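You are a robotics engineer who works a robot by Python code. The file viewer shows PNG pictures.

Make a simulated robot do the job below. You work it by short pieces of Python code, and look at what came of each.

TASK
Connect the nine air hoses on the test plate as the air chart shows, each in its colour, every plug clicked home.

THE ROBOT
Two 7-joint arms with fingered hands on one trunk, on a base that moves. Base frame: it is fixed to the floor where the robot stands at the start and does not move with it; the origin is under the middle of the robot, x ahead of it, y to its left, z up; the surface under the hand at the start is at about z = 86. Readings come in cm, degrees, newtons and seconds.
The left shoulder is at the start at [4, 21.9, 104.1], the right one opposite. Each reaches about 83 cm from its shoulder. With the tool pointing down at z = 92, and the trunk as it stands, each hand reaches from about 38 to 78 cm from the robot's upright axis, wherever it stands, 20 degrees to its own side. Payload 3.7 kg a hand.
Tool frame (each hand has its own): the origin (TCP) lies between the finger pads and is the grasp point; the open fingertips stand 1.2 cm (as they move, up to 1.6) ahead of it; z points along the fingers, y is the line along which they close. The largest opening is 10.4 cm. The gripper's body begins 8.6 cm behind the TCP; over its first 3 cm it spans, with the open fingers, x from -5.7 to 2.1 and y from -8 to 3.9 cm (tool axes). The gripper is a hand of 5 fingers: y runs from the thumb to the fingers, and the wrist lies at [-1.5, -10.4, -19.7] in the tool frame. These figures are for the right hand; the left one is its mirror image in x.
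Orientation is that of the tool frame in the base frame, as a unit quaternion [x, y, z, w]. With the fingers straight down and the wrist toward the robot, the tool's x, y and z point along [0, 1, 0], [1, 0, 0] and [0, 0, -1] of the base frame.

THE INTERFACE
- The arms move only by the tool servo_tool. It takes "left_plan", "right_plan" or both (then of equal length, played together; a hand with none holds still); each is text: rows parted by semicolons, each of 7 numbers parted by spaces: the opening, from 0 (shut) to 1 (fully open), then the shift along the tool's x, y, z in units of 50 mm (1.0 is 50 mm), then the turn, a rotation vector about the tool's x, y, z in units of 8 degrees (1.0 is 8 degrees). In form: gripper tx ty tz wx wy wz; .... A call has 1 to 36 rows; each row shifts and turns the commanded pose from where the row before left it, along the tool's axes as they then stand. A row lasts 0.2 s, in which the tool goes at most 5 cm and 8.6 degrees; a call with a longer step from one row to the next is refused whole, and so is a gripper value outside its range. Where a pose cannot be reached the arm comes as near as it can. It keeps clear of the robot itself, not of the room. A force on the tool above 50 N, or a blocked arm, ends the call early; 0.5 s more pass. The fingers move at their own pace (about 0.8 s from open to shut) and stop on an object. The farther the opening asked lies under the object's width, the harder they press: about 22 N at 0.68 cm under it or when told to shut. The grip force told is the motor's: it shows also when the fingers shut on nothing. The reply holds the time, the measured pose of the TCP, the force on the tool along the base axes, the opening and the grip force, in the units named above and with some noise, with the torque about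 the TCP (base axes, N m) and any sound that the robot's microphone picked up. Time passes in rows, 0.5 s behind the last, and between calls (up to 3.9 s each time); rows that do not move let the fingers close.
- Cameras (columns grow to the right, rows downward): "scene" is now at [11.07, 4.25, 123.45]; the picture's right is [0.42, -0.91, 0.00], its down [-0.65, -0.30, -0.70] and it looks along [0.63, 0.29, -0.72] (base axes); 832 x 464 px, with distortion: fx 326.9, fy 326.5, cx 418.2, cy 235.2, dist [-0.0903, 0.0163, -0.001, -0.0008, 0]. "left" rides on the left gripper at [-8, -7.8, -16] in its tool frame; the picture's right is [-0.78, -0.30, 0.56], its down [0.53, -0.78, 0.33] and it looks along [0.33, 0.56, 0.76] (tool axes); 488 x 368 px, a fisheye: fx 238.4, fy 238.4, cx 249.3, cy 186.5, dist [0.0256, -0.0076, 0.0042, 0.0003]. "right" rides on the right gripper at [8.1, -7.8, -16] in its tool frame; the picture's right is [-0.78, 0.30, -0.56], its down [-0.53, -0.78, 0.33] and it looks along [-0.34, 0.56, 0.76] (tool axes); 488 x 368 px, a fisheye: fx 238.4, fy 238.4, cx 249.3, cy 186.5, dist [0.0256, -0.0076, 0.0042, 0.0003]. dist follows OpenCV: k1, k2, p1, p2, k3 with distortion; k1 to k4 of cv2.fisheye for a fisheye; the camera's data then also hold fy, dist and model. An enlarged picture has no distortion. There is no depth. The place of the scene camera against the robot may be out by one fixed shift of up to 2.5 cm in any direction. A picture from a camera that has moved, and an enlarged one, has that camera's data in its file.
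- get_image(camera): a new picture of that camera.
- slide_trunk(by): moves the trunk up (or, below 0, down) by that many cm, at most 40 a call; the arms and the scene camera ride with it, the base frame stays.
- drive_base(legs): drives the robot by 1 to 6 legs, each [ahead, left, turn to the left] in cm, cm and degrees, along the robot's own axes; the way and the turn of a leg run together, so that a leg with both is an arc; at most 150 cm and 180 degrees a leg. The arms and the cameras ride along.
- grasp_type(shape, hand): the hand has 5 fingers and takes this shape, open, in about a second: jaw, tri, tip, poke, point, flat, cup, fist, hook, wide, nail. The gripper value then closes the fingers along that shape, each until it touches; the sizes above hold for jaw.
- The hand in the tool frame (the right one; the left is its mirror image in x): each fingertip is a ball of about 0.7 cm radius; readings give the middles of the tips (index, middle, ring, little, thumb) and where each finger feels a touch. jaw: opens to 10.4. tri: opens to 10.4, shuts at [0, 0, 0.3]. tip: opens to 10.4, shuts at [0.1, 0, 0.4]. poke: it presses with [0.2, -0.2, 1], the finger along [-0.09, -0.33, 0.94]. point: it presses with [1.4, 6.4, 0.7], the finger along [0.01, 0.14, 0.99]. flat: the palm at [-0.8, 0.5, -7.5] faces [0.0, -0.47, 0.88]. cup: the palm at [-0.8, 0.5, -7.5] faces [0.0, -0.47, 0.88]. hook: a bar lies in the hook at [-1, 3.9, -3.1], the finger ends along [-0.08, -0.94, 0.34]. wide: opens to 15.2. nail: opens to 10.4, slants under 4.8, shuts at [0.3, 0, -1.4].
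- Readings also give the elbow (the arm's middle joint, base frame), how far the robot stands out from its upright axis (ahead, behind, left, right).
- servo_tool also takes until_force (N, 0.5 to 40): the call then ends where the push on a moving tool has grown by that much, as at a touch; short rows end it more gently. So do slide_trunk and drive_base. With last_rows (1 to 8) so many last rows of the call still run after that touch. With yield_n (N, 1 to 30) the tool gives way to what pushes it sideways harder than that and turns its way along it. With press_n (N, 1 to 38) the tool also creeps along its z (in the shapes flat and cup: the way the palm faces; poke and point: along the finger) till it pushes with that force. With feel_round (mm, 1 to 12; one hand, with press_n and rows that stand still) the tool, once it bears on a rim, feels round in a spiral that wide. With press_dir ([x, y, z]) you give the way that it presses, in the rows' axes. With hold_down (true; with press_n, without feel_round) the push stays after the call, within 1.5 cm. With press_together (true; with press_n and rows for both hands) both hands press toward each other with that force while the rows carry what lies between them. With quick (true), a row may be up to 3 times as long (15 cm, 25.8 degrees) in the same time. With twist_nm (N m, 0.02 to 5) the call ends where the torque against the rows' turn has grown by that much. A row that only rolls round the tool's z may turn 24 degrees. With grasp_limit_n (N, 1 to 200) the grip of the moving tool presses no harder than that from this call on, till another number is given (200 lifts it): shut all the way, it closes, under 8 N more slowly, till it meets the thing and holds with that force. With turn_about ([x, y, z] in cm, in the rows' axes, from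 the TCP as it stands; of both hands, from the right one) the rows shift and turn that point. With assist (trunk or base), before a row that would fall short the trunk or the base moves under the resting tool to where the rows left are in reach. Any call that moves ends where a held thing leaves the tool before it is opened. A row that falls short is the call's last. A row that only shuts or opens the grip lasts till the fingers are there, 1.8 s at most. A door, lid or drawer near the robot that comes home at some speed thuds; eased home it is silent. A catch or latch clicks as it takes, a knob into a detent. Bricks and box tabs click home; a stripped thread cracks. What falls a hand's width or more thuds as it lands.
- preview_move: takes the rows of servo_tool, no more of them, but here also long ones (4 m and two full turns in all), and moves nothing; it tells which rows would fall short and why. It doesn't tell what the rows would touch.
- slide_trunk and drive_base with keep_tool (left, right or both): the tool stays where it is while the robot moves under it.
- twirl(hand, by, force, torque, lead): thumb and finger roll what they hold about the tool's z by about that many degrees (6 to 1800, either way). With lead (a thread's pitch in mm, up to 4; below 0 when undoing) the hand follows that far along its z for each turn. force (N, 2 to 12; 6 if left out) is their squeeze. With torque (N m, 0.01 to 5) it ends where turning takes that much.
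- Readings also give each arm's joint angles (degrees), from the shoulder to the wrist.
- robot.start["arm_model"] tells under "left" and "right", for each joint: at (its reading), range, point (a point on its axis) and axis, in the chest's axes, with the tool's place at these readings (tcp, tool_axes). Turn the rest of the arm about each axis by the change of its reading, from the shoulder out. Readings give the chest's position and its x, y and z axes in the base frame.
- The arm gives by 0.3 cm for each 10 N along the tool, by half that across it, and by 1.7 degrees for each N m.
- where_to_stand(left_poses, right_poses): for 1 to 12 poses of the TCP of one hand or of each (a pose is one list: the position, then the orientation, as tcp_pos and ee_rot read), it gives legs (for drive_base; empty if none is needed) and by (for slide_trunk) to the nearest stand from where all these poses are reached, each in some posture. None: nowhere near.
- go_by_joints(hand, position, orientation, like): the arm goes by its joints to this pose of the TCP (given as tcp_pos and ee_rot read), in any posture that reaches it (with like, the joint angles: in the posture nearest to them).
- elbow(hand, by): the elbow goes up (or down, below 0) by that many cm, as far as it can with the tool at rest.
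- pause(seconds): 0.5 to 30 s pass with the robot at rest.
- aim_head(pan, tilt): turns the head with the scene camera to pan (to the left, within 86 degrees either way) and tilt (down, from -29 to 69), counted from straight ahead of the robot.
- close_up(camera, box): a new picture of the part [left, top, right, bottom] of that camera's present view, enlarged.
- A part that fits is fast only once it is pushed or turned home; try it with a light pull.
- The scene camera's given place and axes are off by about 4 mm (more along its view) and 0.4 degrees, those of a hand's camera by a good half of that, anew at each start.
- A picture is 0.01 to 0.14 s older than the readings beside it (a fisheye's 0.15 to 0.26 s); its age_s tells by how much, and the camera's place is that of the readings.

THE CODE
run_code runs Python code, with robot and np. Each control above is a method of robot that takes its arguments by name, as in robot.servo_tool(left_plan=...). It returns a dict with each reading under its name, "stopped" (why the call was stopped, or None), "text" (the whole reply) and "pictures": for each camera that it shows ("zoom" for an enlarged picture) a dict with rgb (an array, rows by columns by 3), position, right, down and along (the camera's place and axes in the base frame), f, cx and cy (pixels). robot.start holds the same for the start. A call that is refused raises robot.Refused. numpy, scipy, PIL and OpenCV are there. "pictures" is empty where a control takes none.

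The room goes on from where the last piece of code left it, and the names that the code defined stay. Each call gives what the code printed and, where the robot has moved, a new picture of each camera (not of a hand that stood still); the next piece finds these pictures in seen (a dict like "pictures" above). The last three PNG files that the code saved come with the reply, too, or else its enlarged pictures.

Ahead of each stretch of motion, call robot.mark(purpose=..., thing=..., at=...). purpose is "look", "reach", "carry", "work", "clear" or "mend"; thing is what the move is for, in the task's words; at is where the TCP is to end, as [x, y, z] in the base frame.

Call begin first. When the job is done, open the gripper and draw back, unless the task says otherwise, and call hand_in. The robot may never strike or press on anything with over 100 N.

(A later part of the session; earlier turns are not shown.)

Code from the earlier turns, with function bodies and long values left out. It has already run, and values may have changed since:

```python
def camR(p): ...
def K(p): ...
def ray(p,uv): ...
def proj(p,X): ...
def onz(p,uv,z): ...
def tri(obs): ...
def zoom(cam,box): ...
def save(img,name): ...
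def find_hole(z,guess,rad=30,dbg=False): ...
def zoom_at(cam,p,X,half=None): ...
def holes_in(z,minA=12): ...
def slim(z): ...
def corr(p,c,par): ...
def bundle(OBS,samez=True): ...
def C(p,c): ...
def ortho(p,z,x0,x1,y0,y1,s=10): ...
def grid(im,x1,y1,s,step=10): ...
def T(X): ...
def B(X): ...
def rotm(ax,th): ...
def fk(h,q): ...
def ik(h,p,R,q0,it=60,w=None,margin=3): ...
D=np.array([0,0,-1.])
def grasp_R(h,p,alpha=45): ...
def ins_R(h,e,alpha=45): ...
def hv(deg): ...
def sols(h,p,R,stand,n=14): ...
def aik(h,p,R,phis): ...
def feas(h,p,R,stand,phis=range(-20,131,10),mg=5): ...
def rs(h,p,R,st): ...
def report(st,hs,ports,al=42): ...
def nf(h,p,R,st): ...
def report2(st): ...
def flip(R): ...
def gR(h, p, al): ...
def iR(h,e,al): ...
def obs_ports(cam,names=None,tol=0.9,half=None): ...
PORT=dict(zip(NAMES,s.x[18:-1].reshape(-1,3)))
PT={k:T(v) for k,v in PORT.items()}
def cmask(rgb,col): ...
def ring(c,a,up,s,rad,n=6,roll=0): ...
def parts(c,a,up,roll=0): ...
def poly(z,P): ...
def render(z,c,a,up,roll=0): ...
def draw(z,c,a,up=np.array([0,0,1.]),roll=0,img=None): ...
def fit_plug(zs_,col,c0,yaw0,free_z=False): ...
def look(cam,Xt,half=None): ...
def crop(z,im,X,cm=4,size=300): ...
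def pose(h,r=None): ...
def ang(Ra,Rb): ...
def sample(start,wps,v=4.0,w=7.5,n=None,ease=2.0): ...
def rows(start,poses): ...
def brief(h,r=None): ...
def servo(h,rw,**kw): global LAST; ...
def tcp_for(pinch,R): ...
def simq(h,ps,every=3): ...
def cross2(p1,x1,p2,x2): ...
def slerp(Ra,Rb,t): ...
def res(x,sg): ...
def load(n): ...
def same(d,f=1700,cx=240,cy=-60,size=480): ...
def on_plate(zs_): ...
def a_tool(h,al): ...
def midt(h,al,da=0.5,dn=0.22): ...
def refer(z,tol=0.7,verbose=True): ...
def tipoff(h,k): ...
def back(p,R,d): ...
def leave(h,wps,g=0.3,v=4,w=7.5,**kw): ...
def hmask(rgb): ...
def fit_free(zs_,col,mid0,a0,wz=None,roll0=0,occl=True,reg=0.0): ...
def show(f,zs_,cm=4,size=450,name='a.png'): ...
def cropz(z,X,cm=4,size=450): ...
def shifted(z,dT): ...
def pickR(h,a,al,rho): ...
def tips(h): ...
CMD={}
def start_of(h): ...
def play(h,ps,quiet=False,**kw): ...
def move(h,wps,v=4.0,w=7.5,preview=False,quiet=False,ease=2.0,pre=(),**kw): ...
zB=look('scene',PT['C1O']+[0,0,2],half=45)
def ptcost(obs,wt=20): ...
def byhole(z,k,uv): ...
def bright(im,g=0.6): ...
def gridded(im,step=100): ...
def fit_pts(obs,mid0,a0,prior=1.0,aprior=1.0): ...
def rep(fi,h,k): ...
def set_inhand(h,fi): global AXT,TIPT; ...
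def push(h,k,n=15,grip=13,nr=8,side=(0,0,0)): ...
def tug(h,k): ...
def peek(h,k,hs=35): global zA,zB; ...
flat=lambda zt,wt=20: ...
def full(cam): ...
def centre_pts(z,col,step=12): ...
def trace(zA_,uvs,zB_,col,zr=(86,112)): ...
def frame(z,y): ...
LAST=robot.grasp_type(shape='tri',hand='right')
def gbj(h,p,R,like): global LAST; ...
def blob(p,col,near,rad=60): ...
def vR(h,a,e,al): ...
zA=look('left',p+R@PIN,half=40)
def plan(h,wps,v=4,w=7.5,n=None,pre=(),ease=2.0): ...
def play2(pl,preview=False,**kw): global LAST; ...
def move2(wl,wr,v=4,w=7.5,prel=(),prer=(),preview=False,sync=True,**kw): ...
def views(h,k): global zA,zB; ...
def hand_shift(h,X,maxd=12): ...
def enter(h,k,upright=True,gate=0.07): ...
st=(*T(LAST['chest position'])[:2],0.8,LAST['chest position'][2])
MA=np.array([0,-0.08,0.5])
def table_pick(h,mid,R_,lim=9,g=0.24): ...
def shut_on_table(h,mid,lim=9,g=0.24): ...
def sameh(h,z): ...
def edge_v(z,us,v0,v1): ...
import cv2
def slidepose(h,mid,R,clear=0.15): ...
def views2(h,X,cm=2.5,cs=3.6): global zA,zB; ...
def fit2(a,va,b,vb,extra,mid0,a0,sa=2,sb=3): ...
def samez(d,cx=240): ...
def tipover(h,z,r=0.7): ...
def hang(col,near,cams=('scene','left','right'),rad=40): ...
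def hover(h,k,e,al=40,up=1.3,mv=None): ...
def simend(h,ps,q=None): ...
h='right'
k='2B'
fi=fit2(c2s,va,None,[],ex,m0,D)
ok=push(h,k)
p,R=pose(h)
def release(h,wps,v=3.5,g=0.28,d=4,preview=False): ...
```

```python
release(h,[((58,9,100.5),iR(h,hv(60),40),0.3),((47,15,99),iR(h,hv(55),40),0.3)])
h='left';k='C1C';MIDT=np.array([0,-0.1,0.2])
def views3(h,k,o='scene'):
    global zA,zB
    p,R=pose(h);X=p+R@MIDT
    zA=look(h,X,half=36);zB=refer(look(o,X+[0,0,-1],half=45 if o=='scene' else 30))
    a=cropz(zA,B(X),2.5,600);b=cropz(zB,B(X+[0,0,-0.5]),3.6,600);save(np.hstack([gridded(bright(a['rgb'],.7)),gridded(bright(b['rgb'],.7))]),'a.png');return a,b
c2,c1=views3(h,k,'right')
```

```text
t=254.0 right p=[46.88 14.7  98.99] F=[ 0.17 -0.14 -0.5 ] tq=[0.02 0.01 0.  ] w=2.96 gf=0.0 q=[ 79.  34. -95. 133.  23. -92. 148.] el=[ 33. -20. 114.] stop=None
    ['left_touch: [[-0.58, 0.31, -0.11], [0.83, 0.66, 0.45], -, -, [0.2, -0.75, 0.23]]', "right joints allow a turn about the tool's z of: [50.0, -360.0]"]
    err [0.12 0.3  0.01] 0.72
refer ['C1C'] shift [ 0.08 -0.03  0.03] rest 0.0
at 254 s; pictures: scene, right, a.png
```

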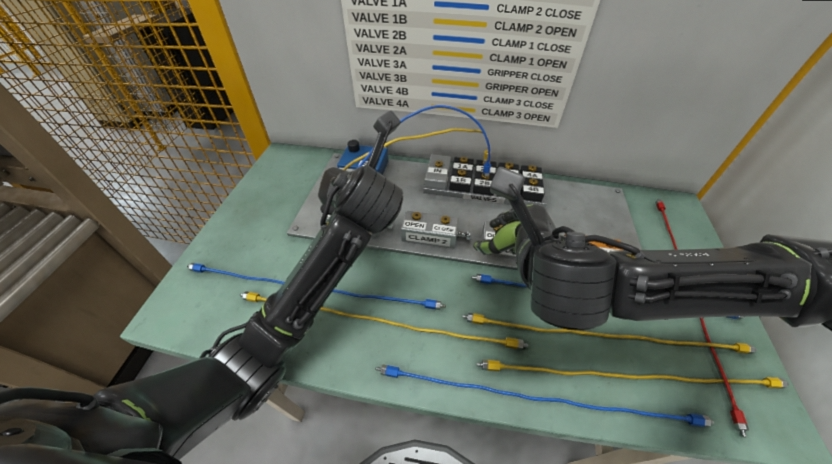

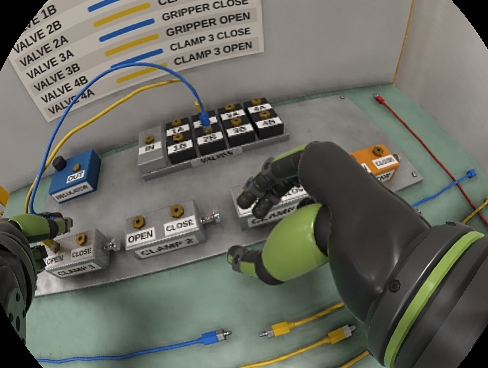

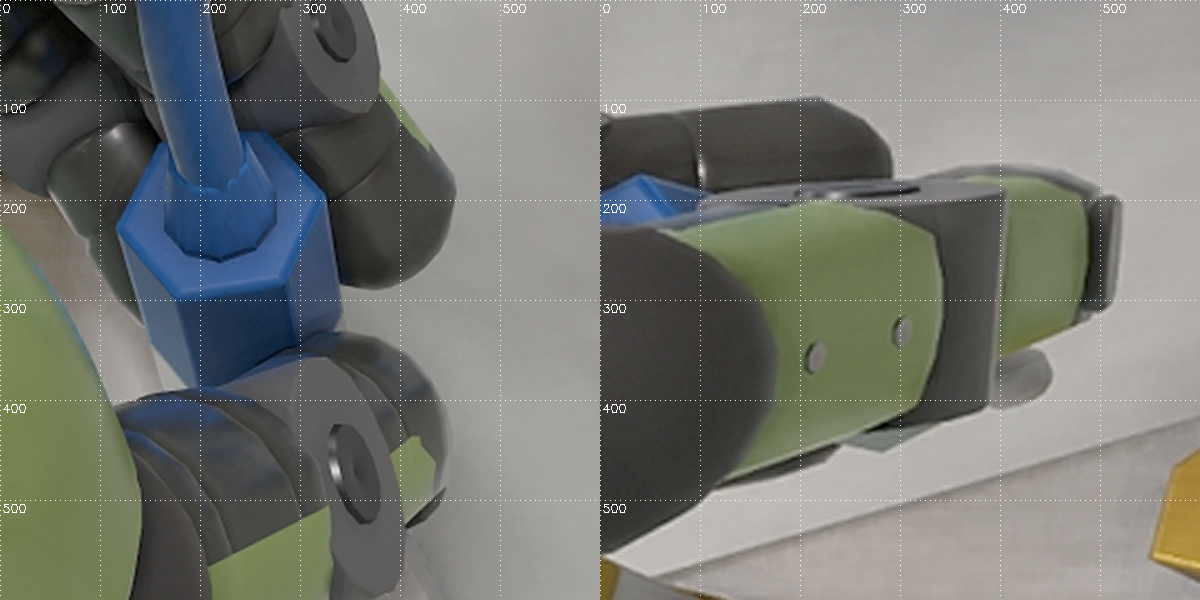

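```python
p,R=pose(h);m0=p+R@MIDT;sh=hand_shift(h,PT[k],maxd=17);c2s=shifted(c2,sh)
va=[(272,132),(160,143),(117,228),(174,297),(286,287),(327,198)]
ex=[(c2s,-3.38,None,(208,166),4),(c2s,-.78,-3,(193,388),3),(c2s,None,-4,(300,345),2),(c2s,None,-5,(343,318),2),(c1,0.78,None,(420,378),3)]
fi=fit2(c2s,va,None,[],ex,m0,D);rep(fi,h,k);show(fi,[shifted(zA,sh),zB],cm=5,size=600)
```

```text
hand cam shift 0 [0. 0. 0.]
cost 39.0 axis [ 0.18 -0.06 -0.98] | tool mid [ 0.26  0.08 -0.22] axis [ 0.5  -0.02  0.87] | tip-port [0.07 0.18 2.19]
at 254 s; pictures: a.png
```

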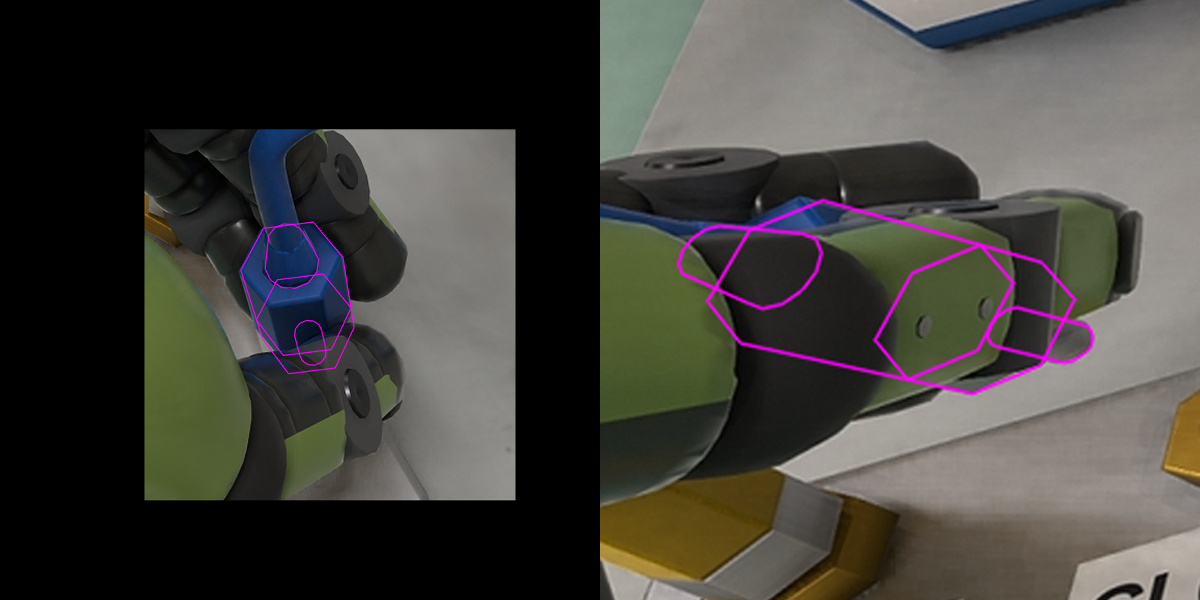

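```python
sh=hand_shift(h,PT[k],maxd=32);c2s=shifted(c2,sh)
zB=refer(look('right',m0+[0,0,-1],half=30));c1b=cropz(zB,B(m0+[0,0,-1.5]),5,800);save(gridded(bright(c1b['rgb'],.7)),'a.png')
ex=[(c2s,-3.38,None,(208,166),4),(c2s,-.78,-3,(193,388),3),(c2s,None,-4,(300,345),2),(c2s,None,-5,(343,318),2),(c1,0.78,None,(420,378),3)]
fi=fit2(c2s,va,None,[],ex,m0,D);rep(fi,h,k)
fs=fit2(c2s,va,None,[],ex[:-1],m0,D);rep(fs,h,k)
for al in (41,35,30): print(al,[(x[0],x[1].round().tolist(),x[2].round().tolist()) for x in feas('left',PT[k]+[0,0,1.2],iR(h,hv(-12),al),st,phis=(10,20,30,40,50),mg=0) if x[1][5]<0])
```

```text
hand cam shift 3 [-0.03  0.03 -0.05]
refer ['C1C'] shift [ 0.08 -0.03  0.03] rest 0.0
cost 41.6 axis [ 0.19 -0.07 -0.98] | tool mid [ 0.3   0.07 -0.26] axis [ 0.49 -0.03  0.87] | tip-port [0.03 0.17 2.2 ]
cost 35.3 axis [ 0.18 -0.04 -0.98] | tool mid [ 0.24  0.03 -0.4 ] axis [0.5  0.   0.87] | tip-port [-0.03  0.21  2.34]
41 [(10, [19.0, 3.0, -21.0, 110.0, -33.0, -93.0, 101.0], [18.0, 41.0, 91.0]), (20, [22.0, 10.0, -28.0, 110.0, -27.0, -98.0, 108.0], [19.0, 45.0, 92.0]), (30, [26.0, 17.0, -35.0, 110.0, -21.0, -101.0, 116.0], [21.0, 48.0, 94.0]), (40, [31.0, 23.0, -43.0, 110.0, -14.0, -104.0, 125.0], [22.0, 51.0, 96.0]), (50, [38.0, 28.0, -52.0, 110.0, -6.0, -105.0, 133.0], [24.0, 54.0, 99.0])]
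35 [(10, [22.0, 2.0, -21.0, 108.0, -32.0, -99.0, 97.0], [20.0, 40.0, 92.0]), (20, [25.0, 9.0, -27.0, 108.0, -25.0, -103.0, 104.0], [21.0, 44.0, 93.0]), (30, [29.0, 16.0, -35.0, 108.0, -18.0, -106.0, 112.0], [22.0, 47.0, 95.0]), (40, [35.0, 22.0, -43.0, 108.0, -10.0, -108.0, 121.0], [24.0, 50.0, 97.0]), (50, [41.0, 27.0, -51.0, 108.0, -2.0, -109.0, 129.0], [26.0, 53.0, 99.0])]
30 [(10, [25.0, 1.0, -21.0, 105.0, -32.0, -103.0, 93.0], [21.0, 40.0, 93.0]), (20, [28.0, 8.0, -27.0, 105.0, -24.0, -107.0, 101.0], [22.0, 43.0, 94.0]), (30, [32.0, 15.0, -35.0, 105.0, -16.0, -110.0, 109.0], [24.0, 47.0, 95.0]), (40, [37.0, 21.0, -42.0, 105.0, -7.0, -112.0, 117.0], [25.0, 50.0, 97.0]), (50, [43.0, 26.0, -51.0, 105.0, 2.0, -112.0, 126.0], [27.0, 52.0, 100.0])]
at 254 s; pictures: a.png
```

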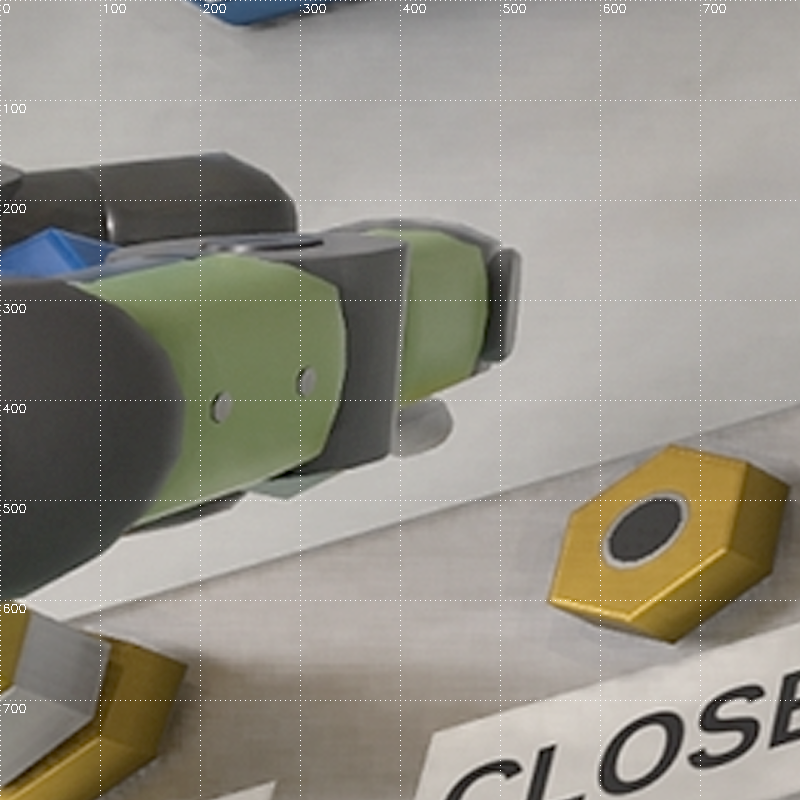

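```python
set_inhand(h,fi);enter(h,k);c2,c1=views3(h,k,'right')
```

```text
at the mouth [-0.13 -0.21  0.3 ]
t=256.6 left p=[56.81 37.6  93.57] F=[-0.46  0.72  2.  ] tq=[ 0.02 -0.   -0.02] w=0.74 gf=12.5 q=[  31.    9.  -29.  105.  -24. -110.  100.] el=[23. 44. 94.] stop=None
    ['left_touch: [[-0.51, 0.32, -0.01], [0.63, 0.65, 0.36], -, -, [0.08, -0.68, 0.34]]', "left joints allow a turn about the tool's z of: [130.0, -30.0]"]
    err [-0.13  0.09 -0.16] 0.18
tip-port [ 0.16  0.02 -0.35]
at 257 s; pictures: scene, left, a.png
```

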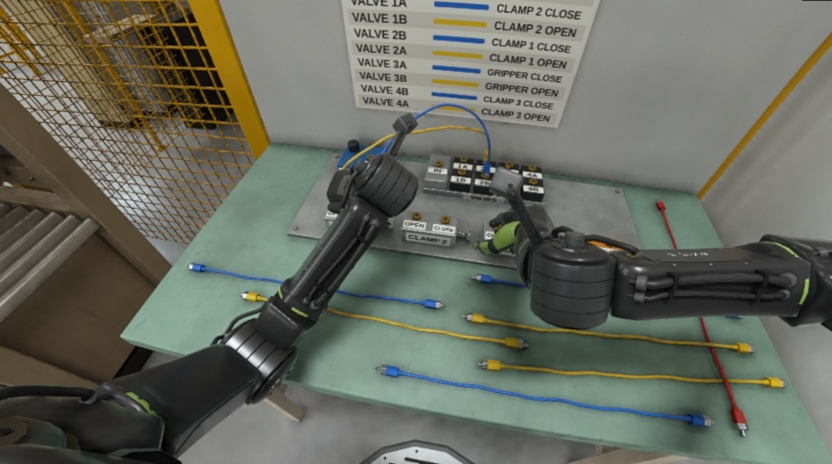

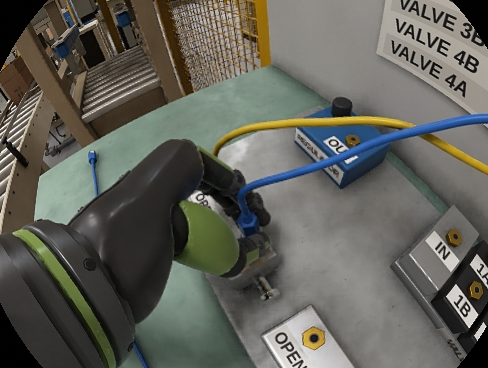

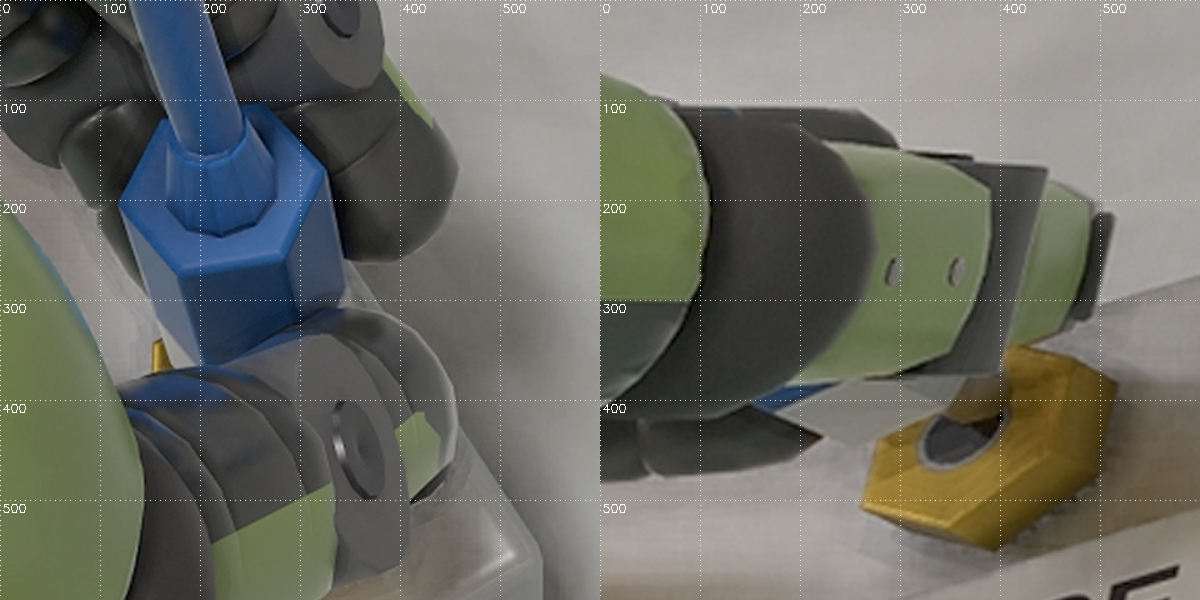

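```python
cz=cropz(zB,PORT[k],1.6,700);im=gridded(bright(cz['rgb'],.6));o=proj(cz,PORT[k])
for d,c in (([.5,0,0],(255,0,0)),([0,.5,0],(0,255,0)),([0,0,.5],(0,0,255))):
    q=proj(cz,B(PT[k]+d));cv2.arrowedLine(im,tuple(o.astype(int)),tuple(q.astype(int)),c,1);print(d,q-o)
save(im,'a.png')
```

```text
[0.5, 0, 0] [  32.27 -131.29]
[0, 0.5, 0] [-154.72   45.44]
[0, 0, 0.5] [-114.04  -58.95]
at 257 s; pictures: a.png
```

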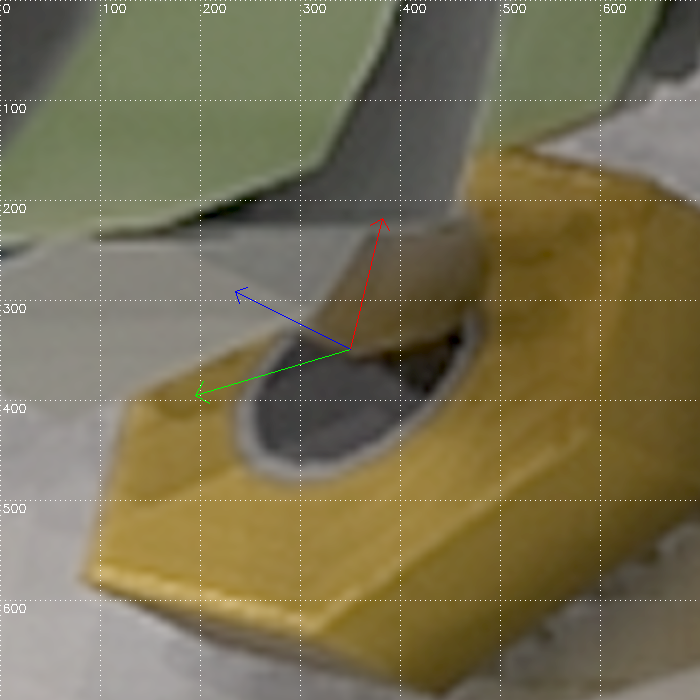

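```python
pc,Rc=start_of(h);d=np.array([-0.28,0.14,0])
move(h,[(pc+d*0.6+[0,0,0.3],Rc,0),(pc+d+[0,0,0.15],Rc,0),(pc+d+[0,0,-0.35],Rc,0)],v=0.3,until_force=4,ease=0.5);print(tipoff(h,k))
def portview(o,k,cm=1.8,size=600):
    z=look(o,PT[k]+[0,0,0.5],half=30 if o!='scene' else 40);cz=cropz(z,PORT[k],cm,size);im=gridded(bright(cz['rgb'],.6));oo=proj(cz,PORT[k])
    for d,c in (([.5,0,0],(255,0,0)),([0,.5,0],(0,255,0)),([0,0,.5],(0,0,255))):
        q=proj(cz,B(PT[k]+d));cv2.arrowedLine(im,tuple(oo.astype(int)),tuple(q.astype(int)),c,1)
    return im
save(portview('right',k),'a.png')
```

```text
t=258.8 left p=[56.63 37.66 93.33] F=[0.4  1.35 1.6 ] tq=[0.03 0.01 0.  ] w=0.71 gf=12.7 q=[  30.    9.  -29.  106.  -24. -110.  100.] el=[23. 44. 94.] stop=stopped in row 5 (left hand): the force on the tool changed by as much as was asked; the commanded pose now lies on the row's line, as far along as the tool got
    ['left_touch: [[-0.35, 0.14, 0.05], [0.71, 0.57, 0.44], -, -, [0.09, -0.7, 0.2]]', "left joints allow a turn about the tool's z of: [130.0, -30.0]", "stopped in row 5 (left hand): the force on the tool changed by as much as was asked; the commanded pose now lies on the row's line, as far along as the tool got"]
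    err [-0.23  0.17 -0.27] 0.27
[-0.03  0.09 -0.59]
at 259 s; pictures: scene, left, a.png
```

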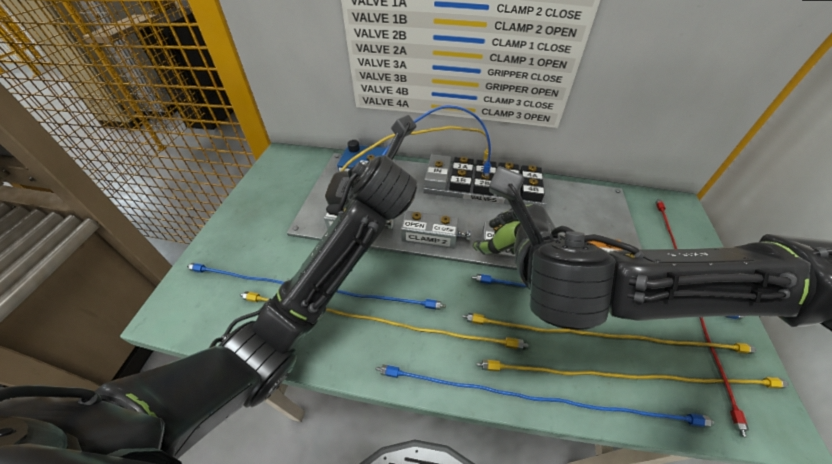

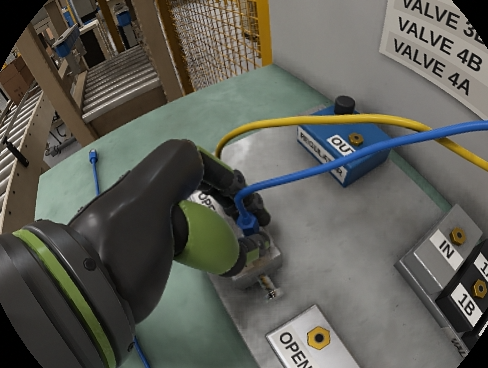

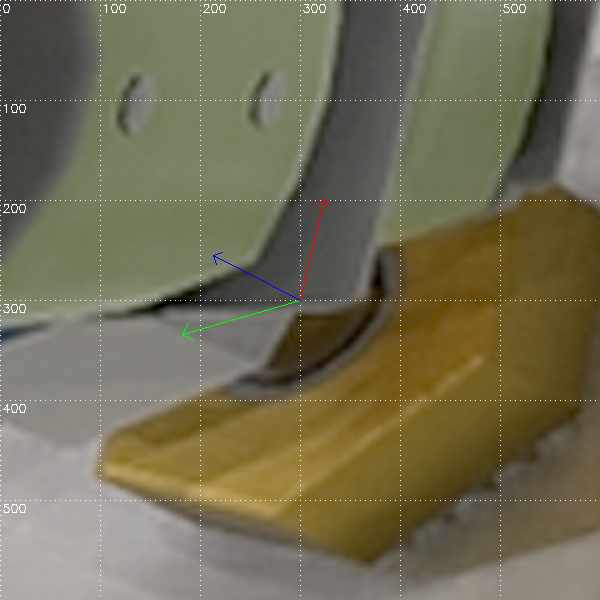

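```python
ok=push(h,k);print(ok);c2,c1=views3(h,k,'right')
```

```text
t=260.6 left p=[56.55 37.81 92.96] F=[-1.01  3.3  14.9 ] tq=[0.1  0.05 0.03] w=0.79 gf=12.9 q=[  30.    9.  -29.  105.  -25. -108.  101.] el=[23. 44. 93.] stop=None
    ['left_mean force: [-0.93, 3.03, 11.68]', 'left_touch: [[-0.49, 0.19, 0.15], [0.87, 0.57, 0.66], -, -, [-0.01, -0.71, 0.2]]', 'right_mean force: [0.01, -0.04, -0.11]', "left joints allow a turn about the tool's z of: [130.0, -30.0]"]
    err [ 0.08 -0.15  0.37] 0.66
tip-port [-0.08  0.25 -0.96] [[-0.95, 0.5, 0.33], [0.84, 0.85, 0.17], [2.6, -0.39, -6.66], [3.67, -0.54, -7.17], [-0.09, -1.22, 0.12]]
False
at 261 s; pictures: scene, a.png
```

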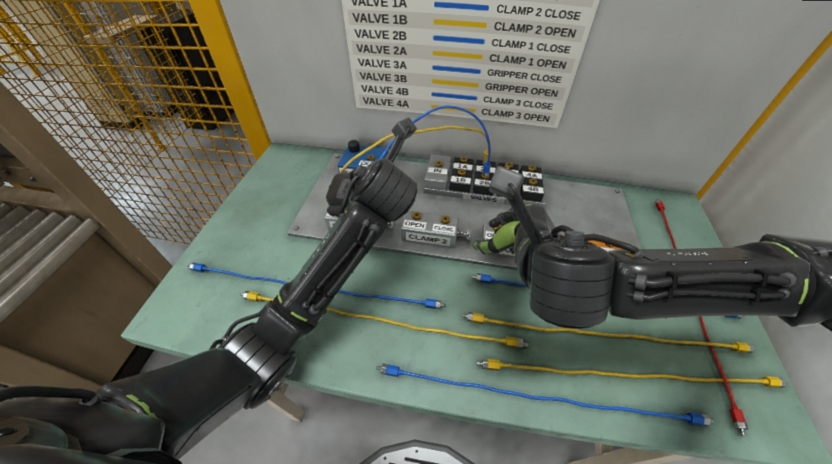

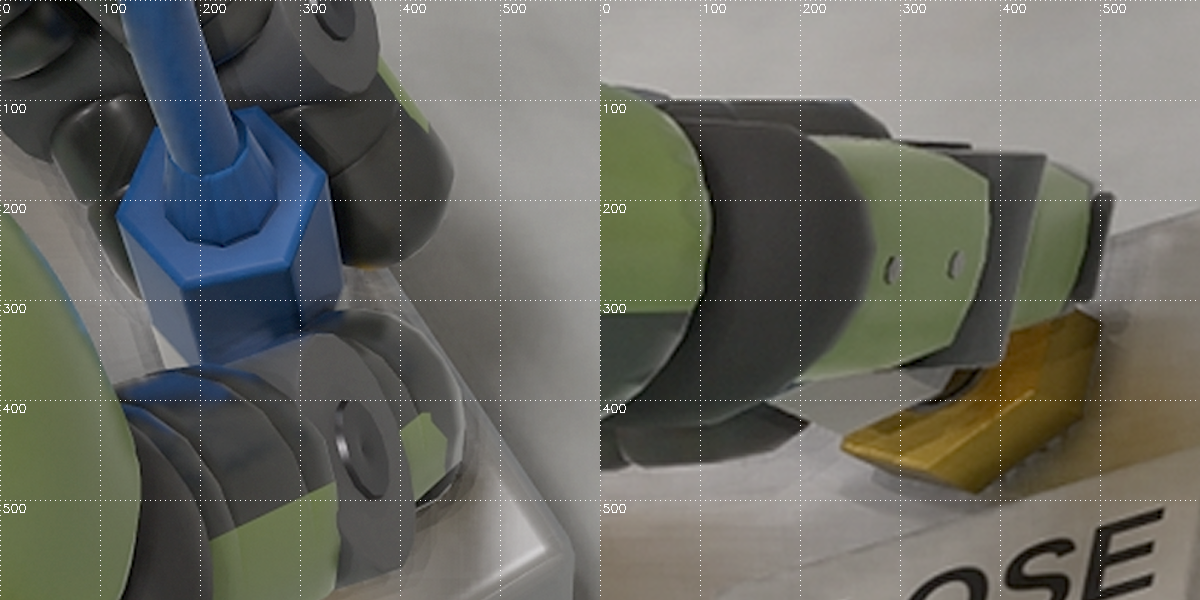

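```python
CMD.pop(h,None);p,R=pose(h);q=np.array([56.15,37.72,93.8])
robot.mark(purpose='mend',thing='blue plug in CLAMP 1 CLOSE',at=B(q).round(1).tolist())
move(h,[(q,R,0.17)],v=0.5,pre=(0.17,0.17),ease=0.5)
c2,c1=views3(h,k,'right')
```

```text
t=262.7 left p=[56.16 37.57 93.17] F=[-0.44 -0.62  0.8 ] tq=[0.04 0.02 0.02] w=1.72 gf=0.1 q=[  30.    9.  -29.  106.  -25. -110.  100.] el=[23. 44. 93.] stop=None
    ["left joints allow a turn about the tool's z of: [130.0, -30.0]"]
    err [-0.01  0.15  0.63] 0.66
at 263 s; pictures: scene, left, a.png
```

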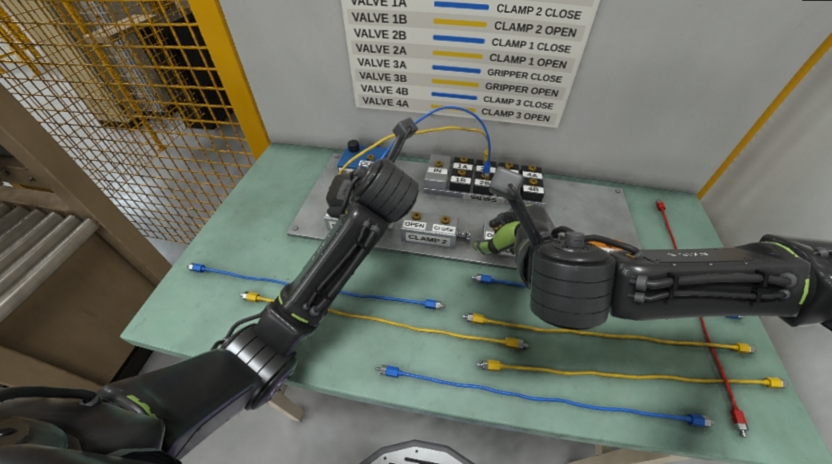

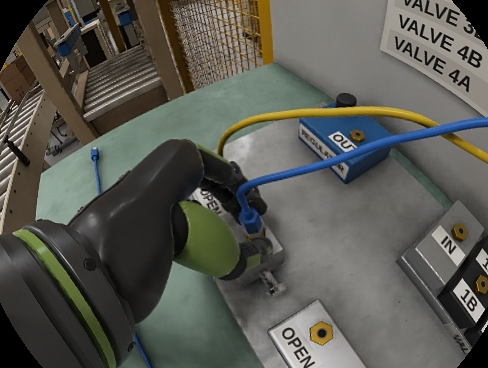

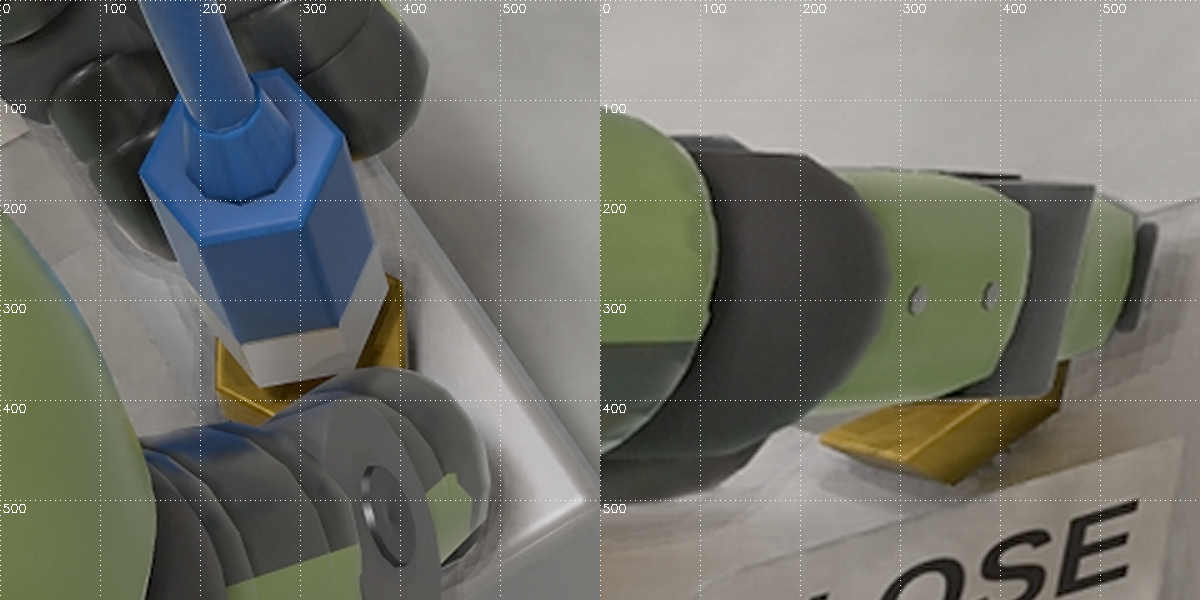

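```python
sh=hand_shift(h,PT[k],maxd=32);c2s=shifted(c2,sh)
va=[(283,68),(180,88),(139,172),(199,245),(304,226),(344,137)]
ex=[(c2s,-.78,-3,(241,342),2),(c2s,0,-3,(259,387),2),(c2s,-.78,-4,(339,328),2),(c2s,0,-4,(353,372),2),(c2s,-.78,-5,(376,240),2),(c2s,0,-5,(389,287),2)]
fi=fit2(c2s,va,None,[],ex,PT[k]+[0,0,1.7],D);rep(fi,h,k);print(fi['mid'])
ry=T(ray(c2s,(300,330)));tp=fi['mid']+1.9*fi['at']-PT[k];t_=-(tp[:2]@ry[:2])/(ry[:2]@ry[:2]);print(ry,t_,tp+t_*ry,fi['mid']+t_*ry)
```

```text
hand cam shift 2 [-0.05  0.   -0.03]
cost 8.0 axis [ 0.06 -0.03 -1.  ] | tool mid [-0.26  0.18 -0.54] axis [ 0.44 -0.05  0.9 ] | tip-port [-0.02 -0.07 -0.22]
[56.15 37.73 93.77]
[ 0.13  0.4  -0.91] 0.15655669699724625 [-0.02  0.01  0.04] [56.17 37.79 93.63]
at 263 s; pictures: 702_zoom.png, 703_zoom.png, 704_zoom.png
```

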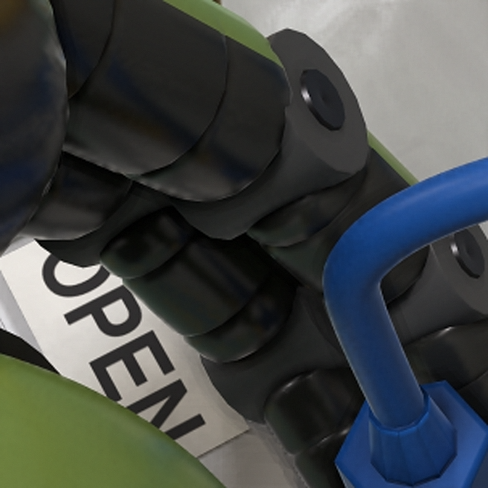

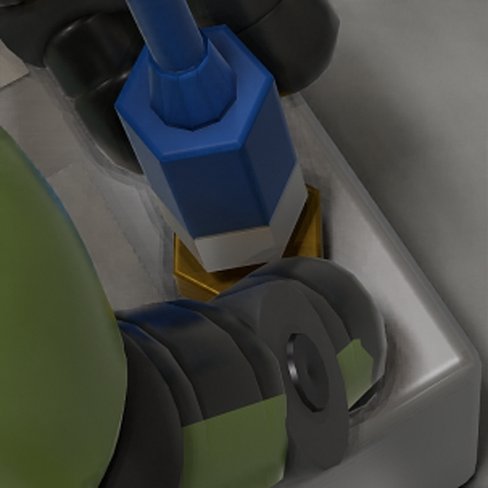

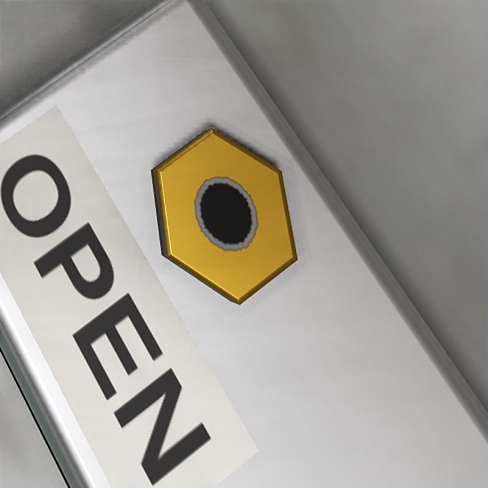

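```python
m_=np.array([56.2,37.77,93.63]);Rg=iR(h,hv(-12),36);p,R=pose(h);pc,Rc=start_of(h);print(pc-p)
q=m_-Rg@(midt(h,36,0.6,0.28)+[0,-0.03,0])+(pc-p);print(q)
move(h,[(q,Rg,0.19)],v=0.5,w=3,ease=1);p,R=pose(h);print(R.T@(m_-p))
zl=look(h,p+R@MA,half=40);save(tipover(h,samez(zl)),'a.png')
```

```text
[0. 0. 0.]
[55.93 37.86 94.23]
t=263.9 left p=[55.98 37.78 94.17] F=[ 0.61 -0.03  0.6 ] tq=[-0.01  0.    0.01] w=1.88 gf=0.1 q=[  27.   10.  -28.  111.  -25. -106.  103.] el=[22. 45. 92.] stop=None
    ["left joints allow a turn about the tool's z of: [130.0, -30.0]"]
    err [-0.05  0.08  0.06] 0.45
[0.14 0.04 0.56]
at 264 s; pictures: scene, left, a.png
```

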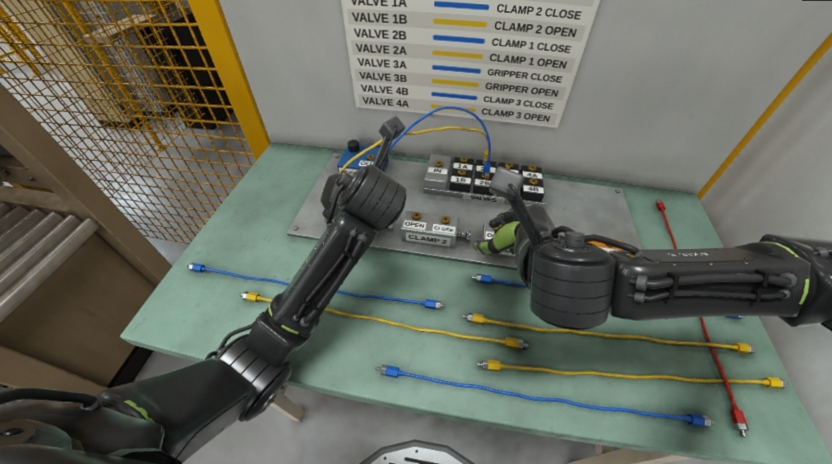

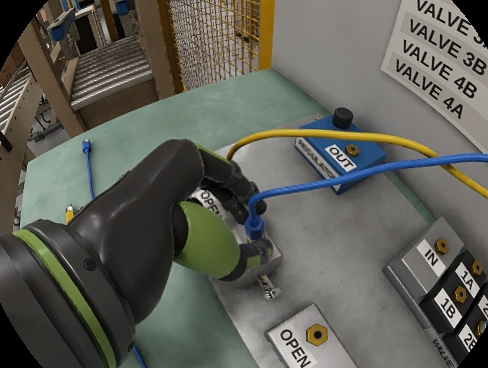

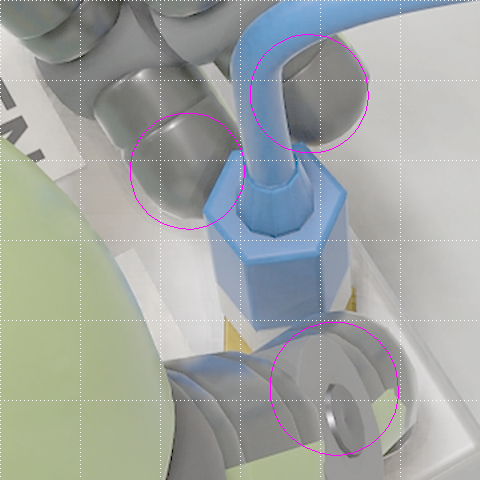

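```python
pc,Rc=start_of(h);q=pc-hv(-12)*0.12
robot.mark(purpose='work',thing='plug into port CLAMP 1 CLOSE',at=B(q+[0,0,-0.7]).round(1).tolist())
play(h,[(q,Rc,0.19),(q,Rc,0)],grasp_limit_n=13);print(LAST['left_fingertips'])
p,R=pose(h);TIPT=R.T@(PT[k]+[0,0,-0.36]-p);AXT=R.T@D
ok=push(h,k);print(ok);c2,c1=views3(h,k,'right')
```

```text
t=265.8 left p=[55.95 38.06 94.15] F=[ 0.56 -1.66 -1.1 ] tq=[-0.05  0.03 -0.01] w=0.9 gf=11.4 q=[  27.   10.  -28.  111.  -25. -106.  103.] el=[21. 44. 92.] stop=None
    ['left_touch: [[-0.62, 0.45, 0.24], [0.67, 0.62, 0.43], -, -, [0.18, -0.64, 0.18]]', "left joints allow a turn about the tool's z of: [130.0, -30.0]"]
    err [-0.14 -0.18  0.08] 0.2
[[-0.93, 0.9, 0.5], [0.91, 1.05, 0.35], [2.49, -0.69, -6.4], [3.63, -0.7, -6.93], [-0.02, -1.22, 0.24]]
t=267.7 left p=[55.93 37.9  93.73] F=[-0.43 -1.03 13.2 ] tq=[ 0.03 -0.02 -0.05] w=0.96 gf=12.8 q=[  26.   10.  -27.  111.  -25. -104.  104.] el=[21. 45. 92.] stop=None
    ['left_mean force: [-0.33, -0.95, 10.68]', 'left_touch: [[-0.7, 0.56, 0.19], [0.74, 0.58, 0.4], -, -, [0.06, -0.53, 0.16]]', 'right_mean force: [0.08, -0.02, -0.07]', "left joints allow a turn about the tool's z of: [130.0, -40.0]"]
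    err [-0.11 -0.02  0.5 ] 1.09
tip-port [ 0.02 -0.16 -0.77] [[-0.93, 0.9, 0.5], [0.91, 1.05, 0.35], [2.49, -0.44, -6.62], [3.68, -0.49, -7.05], [-0.24, -1.13, 0.18]]
False
at 268 s; pictures: scene, left, a.png
```

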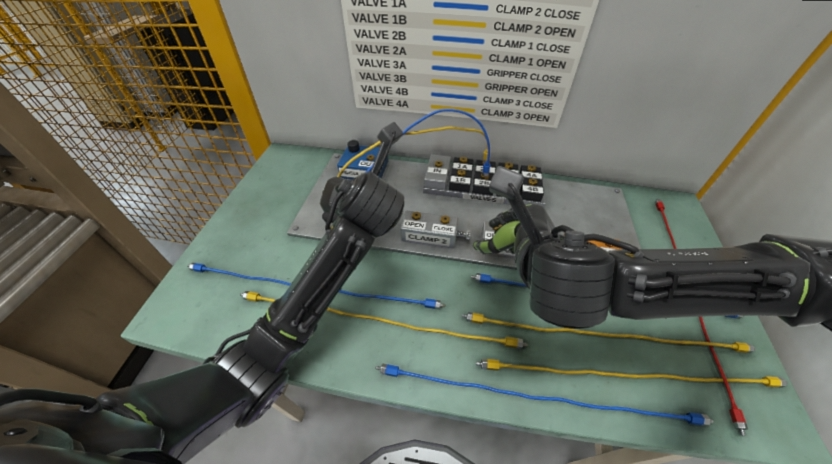

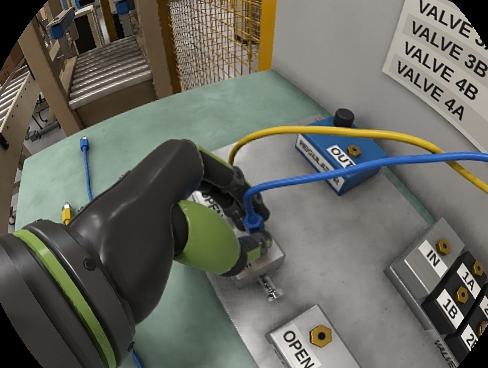

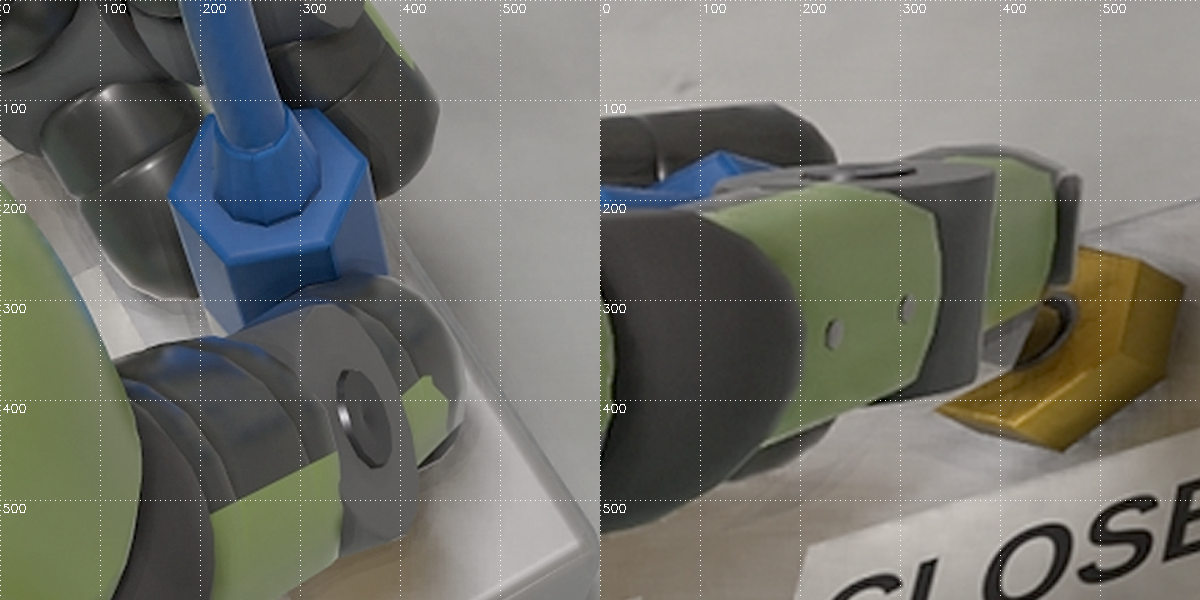

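```python
sh=hand_shift(h,PT[k],maxd=32);c2s=shifted(c2,sh)
va=[(319,109),(206,117),(168,197),(227,263),(328,249),(367,163)]
ex=[(c2s,None,-3,(237,333),2),(c2s,None,-4,(335,280),2),(c2s,None,-5,(389,272),2),(c2s,-.78,-2,(205,305),3),(c2s,-3.38,None,(253,128),3)]
fi=fit2(c2s,va,None,[],ex,PT[k]+[0,0,1.7],D);rep(fi,h,k);print(fi['mid'])
ry=T(ray(c2s,(300,330)));tp=fi['mid']+1.9*fi['at']-PT[k];t_=-(tp[:2]@ry[:2])/(ry[:2]@ry[:2]);print(ry,t_,tp+t_*ry,fi['mid']+t_*ry)
save(np.hstack([portview('right',k),crop(zA,draw(shifted(zA,sh),fi['c'],fi['a'],fi['up'],fi['roll']),B(fi['mid']),2.5,600)]),'a.png')
```

```text
hand cam shift 3 [-0.06 -0.13 -0.03]
cost 33.6 axis [ 0.1  -0.14 -0.98] | tool mid [0.   0.03 0.13] axis [ 0.49 -0.12  0.86] | tip-port [-0.06 -0.13 -0.33]
[56.01 37.92 93.63]
[ 0.24  0.34 -0.91] 0.28403987429004385 [-0.03  0.02 -0.2 ] [56.08 38.01 93.37]
at 268 s; pictures: a.png
```

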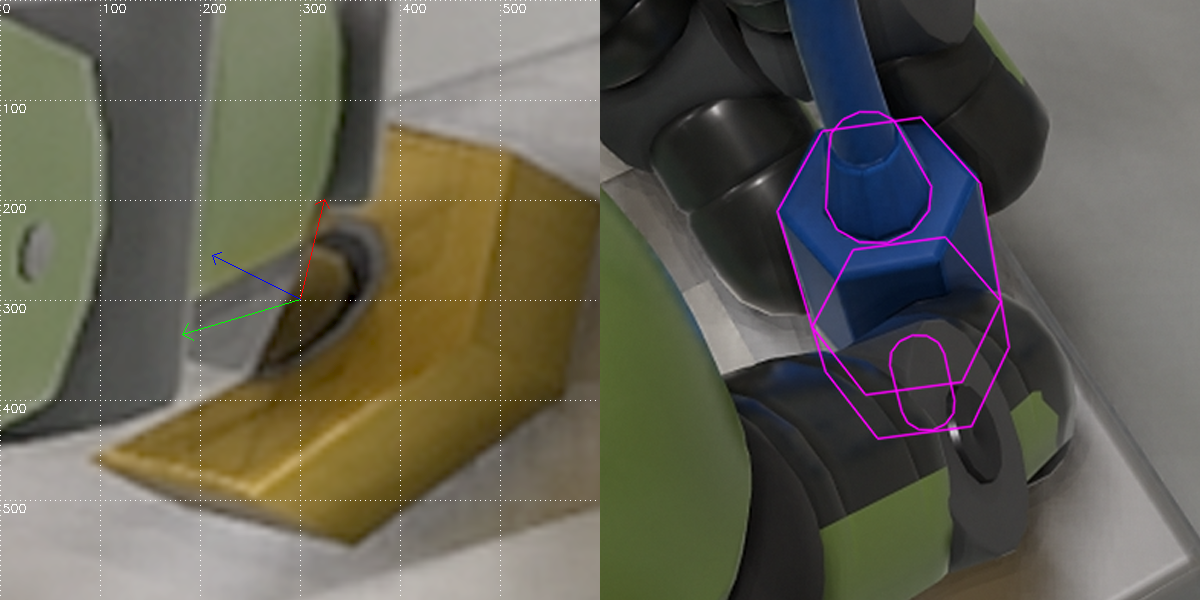

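```python
ok=push(h,k,n=16,side=(0.24,-0.33,0),nr=7);print(ok);c2,c1=views3(h,k,'right')
```

```text
t=269.6 left p=[55.98 37.76 93.41] F=[-1.86  1.33 13.4 ] tq=[0.04 0.01 0.  ] w=0.99 gf=13.1 q=[  26.   10.  -28.  110.  -26. -104.  104.] el=[21. 44. 92.] stop=None
    ['left_mean force: [-2.67, 0.9, 13.72]', 'left_touch: [[-0.57, 0.41, 0.08], [0.73, 0.68, 0.55], -, -, [0.17, -0.6, 0.11]]', 'right_mean force: [-0.06, -0.01, -0.05]', "left joints allow a turn about the tool's z of: [360.0, -40.0]"]
    err [ 0.19 -0.19  0.32] 0.27
tip-port [ 0.07 -0.3  -1.09] [[-0.95, 0.77, 0.23], [0.94, 1.13, 0.21], [2.49, -0.44, -6.62], [3.68, -0.49, -7.05], [-0.08, -1.11, 0.12]]
False
at 270 s; pictures: scene, left, a.png
```

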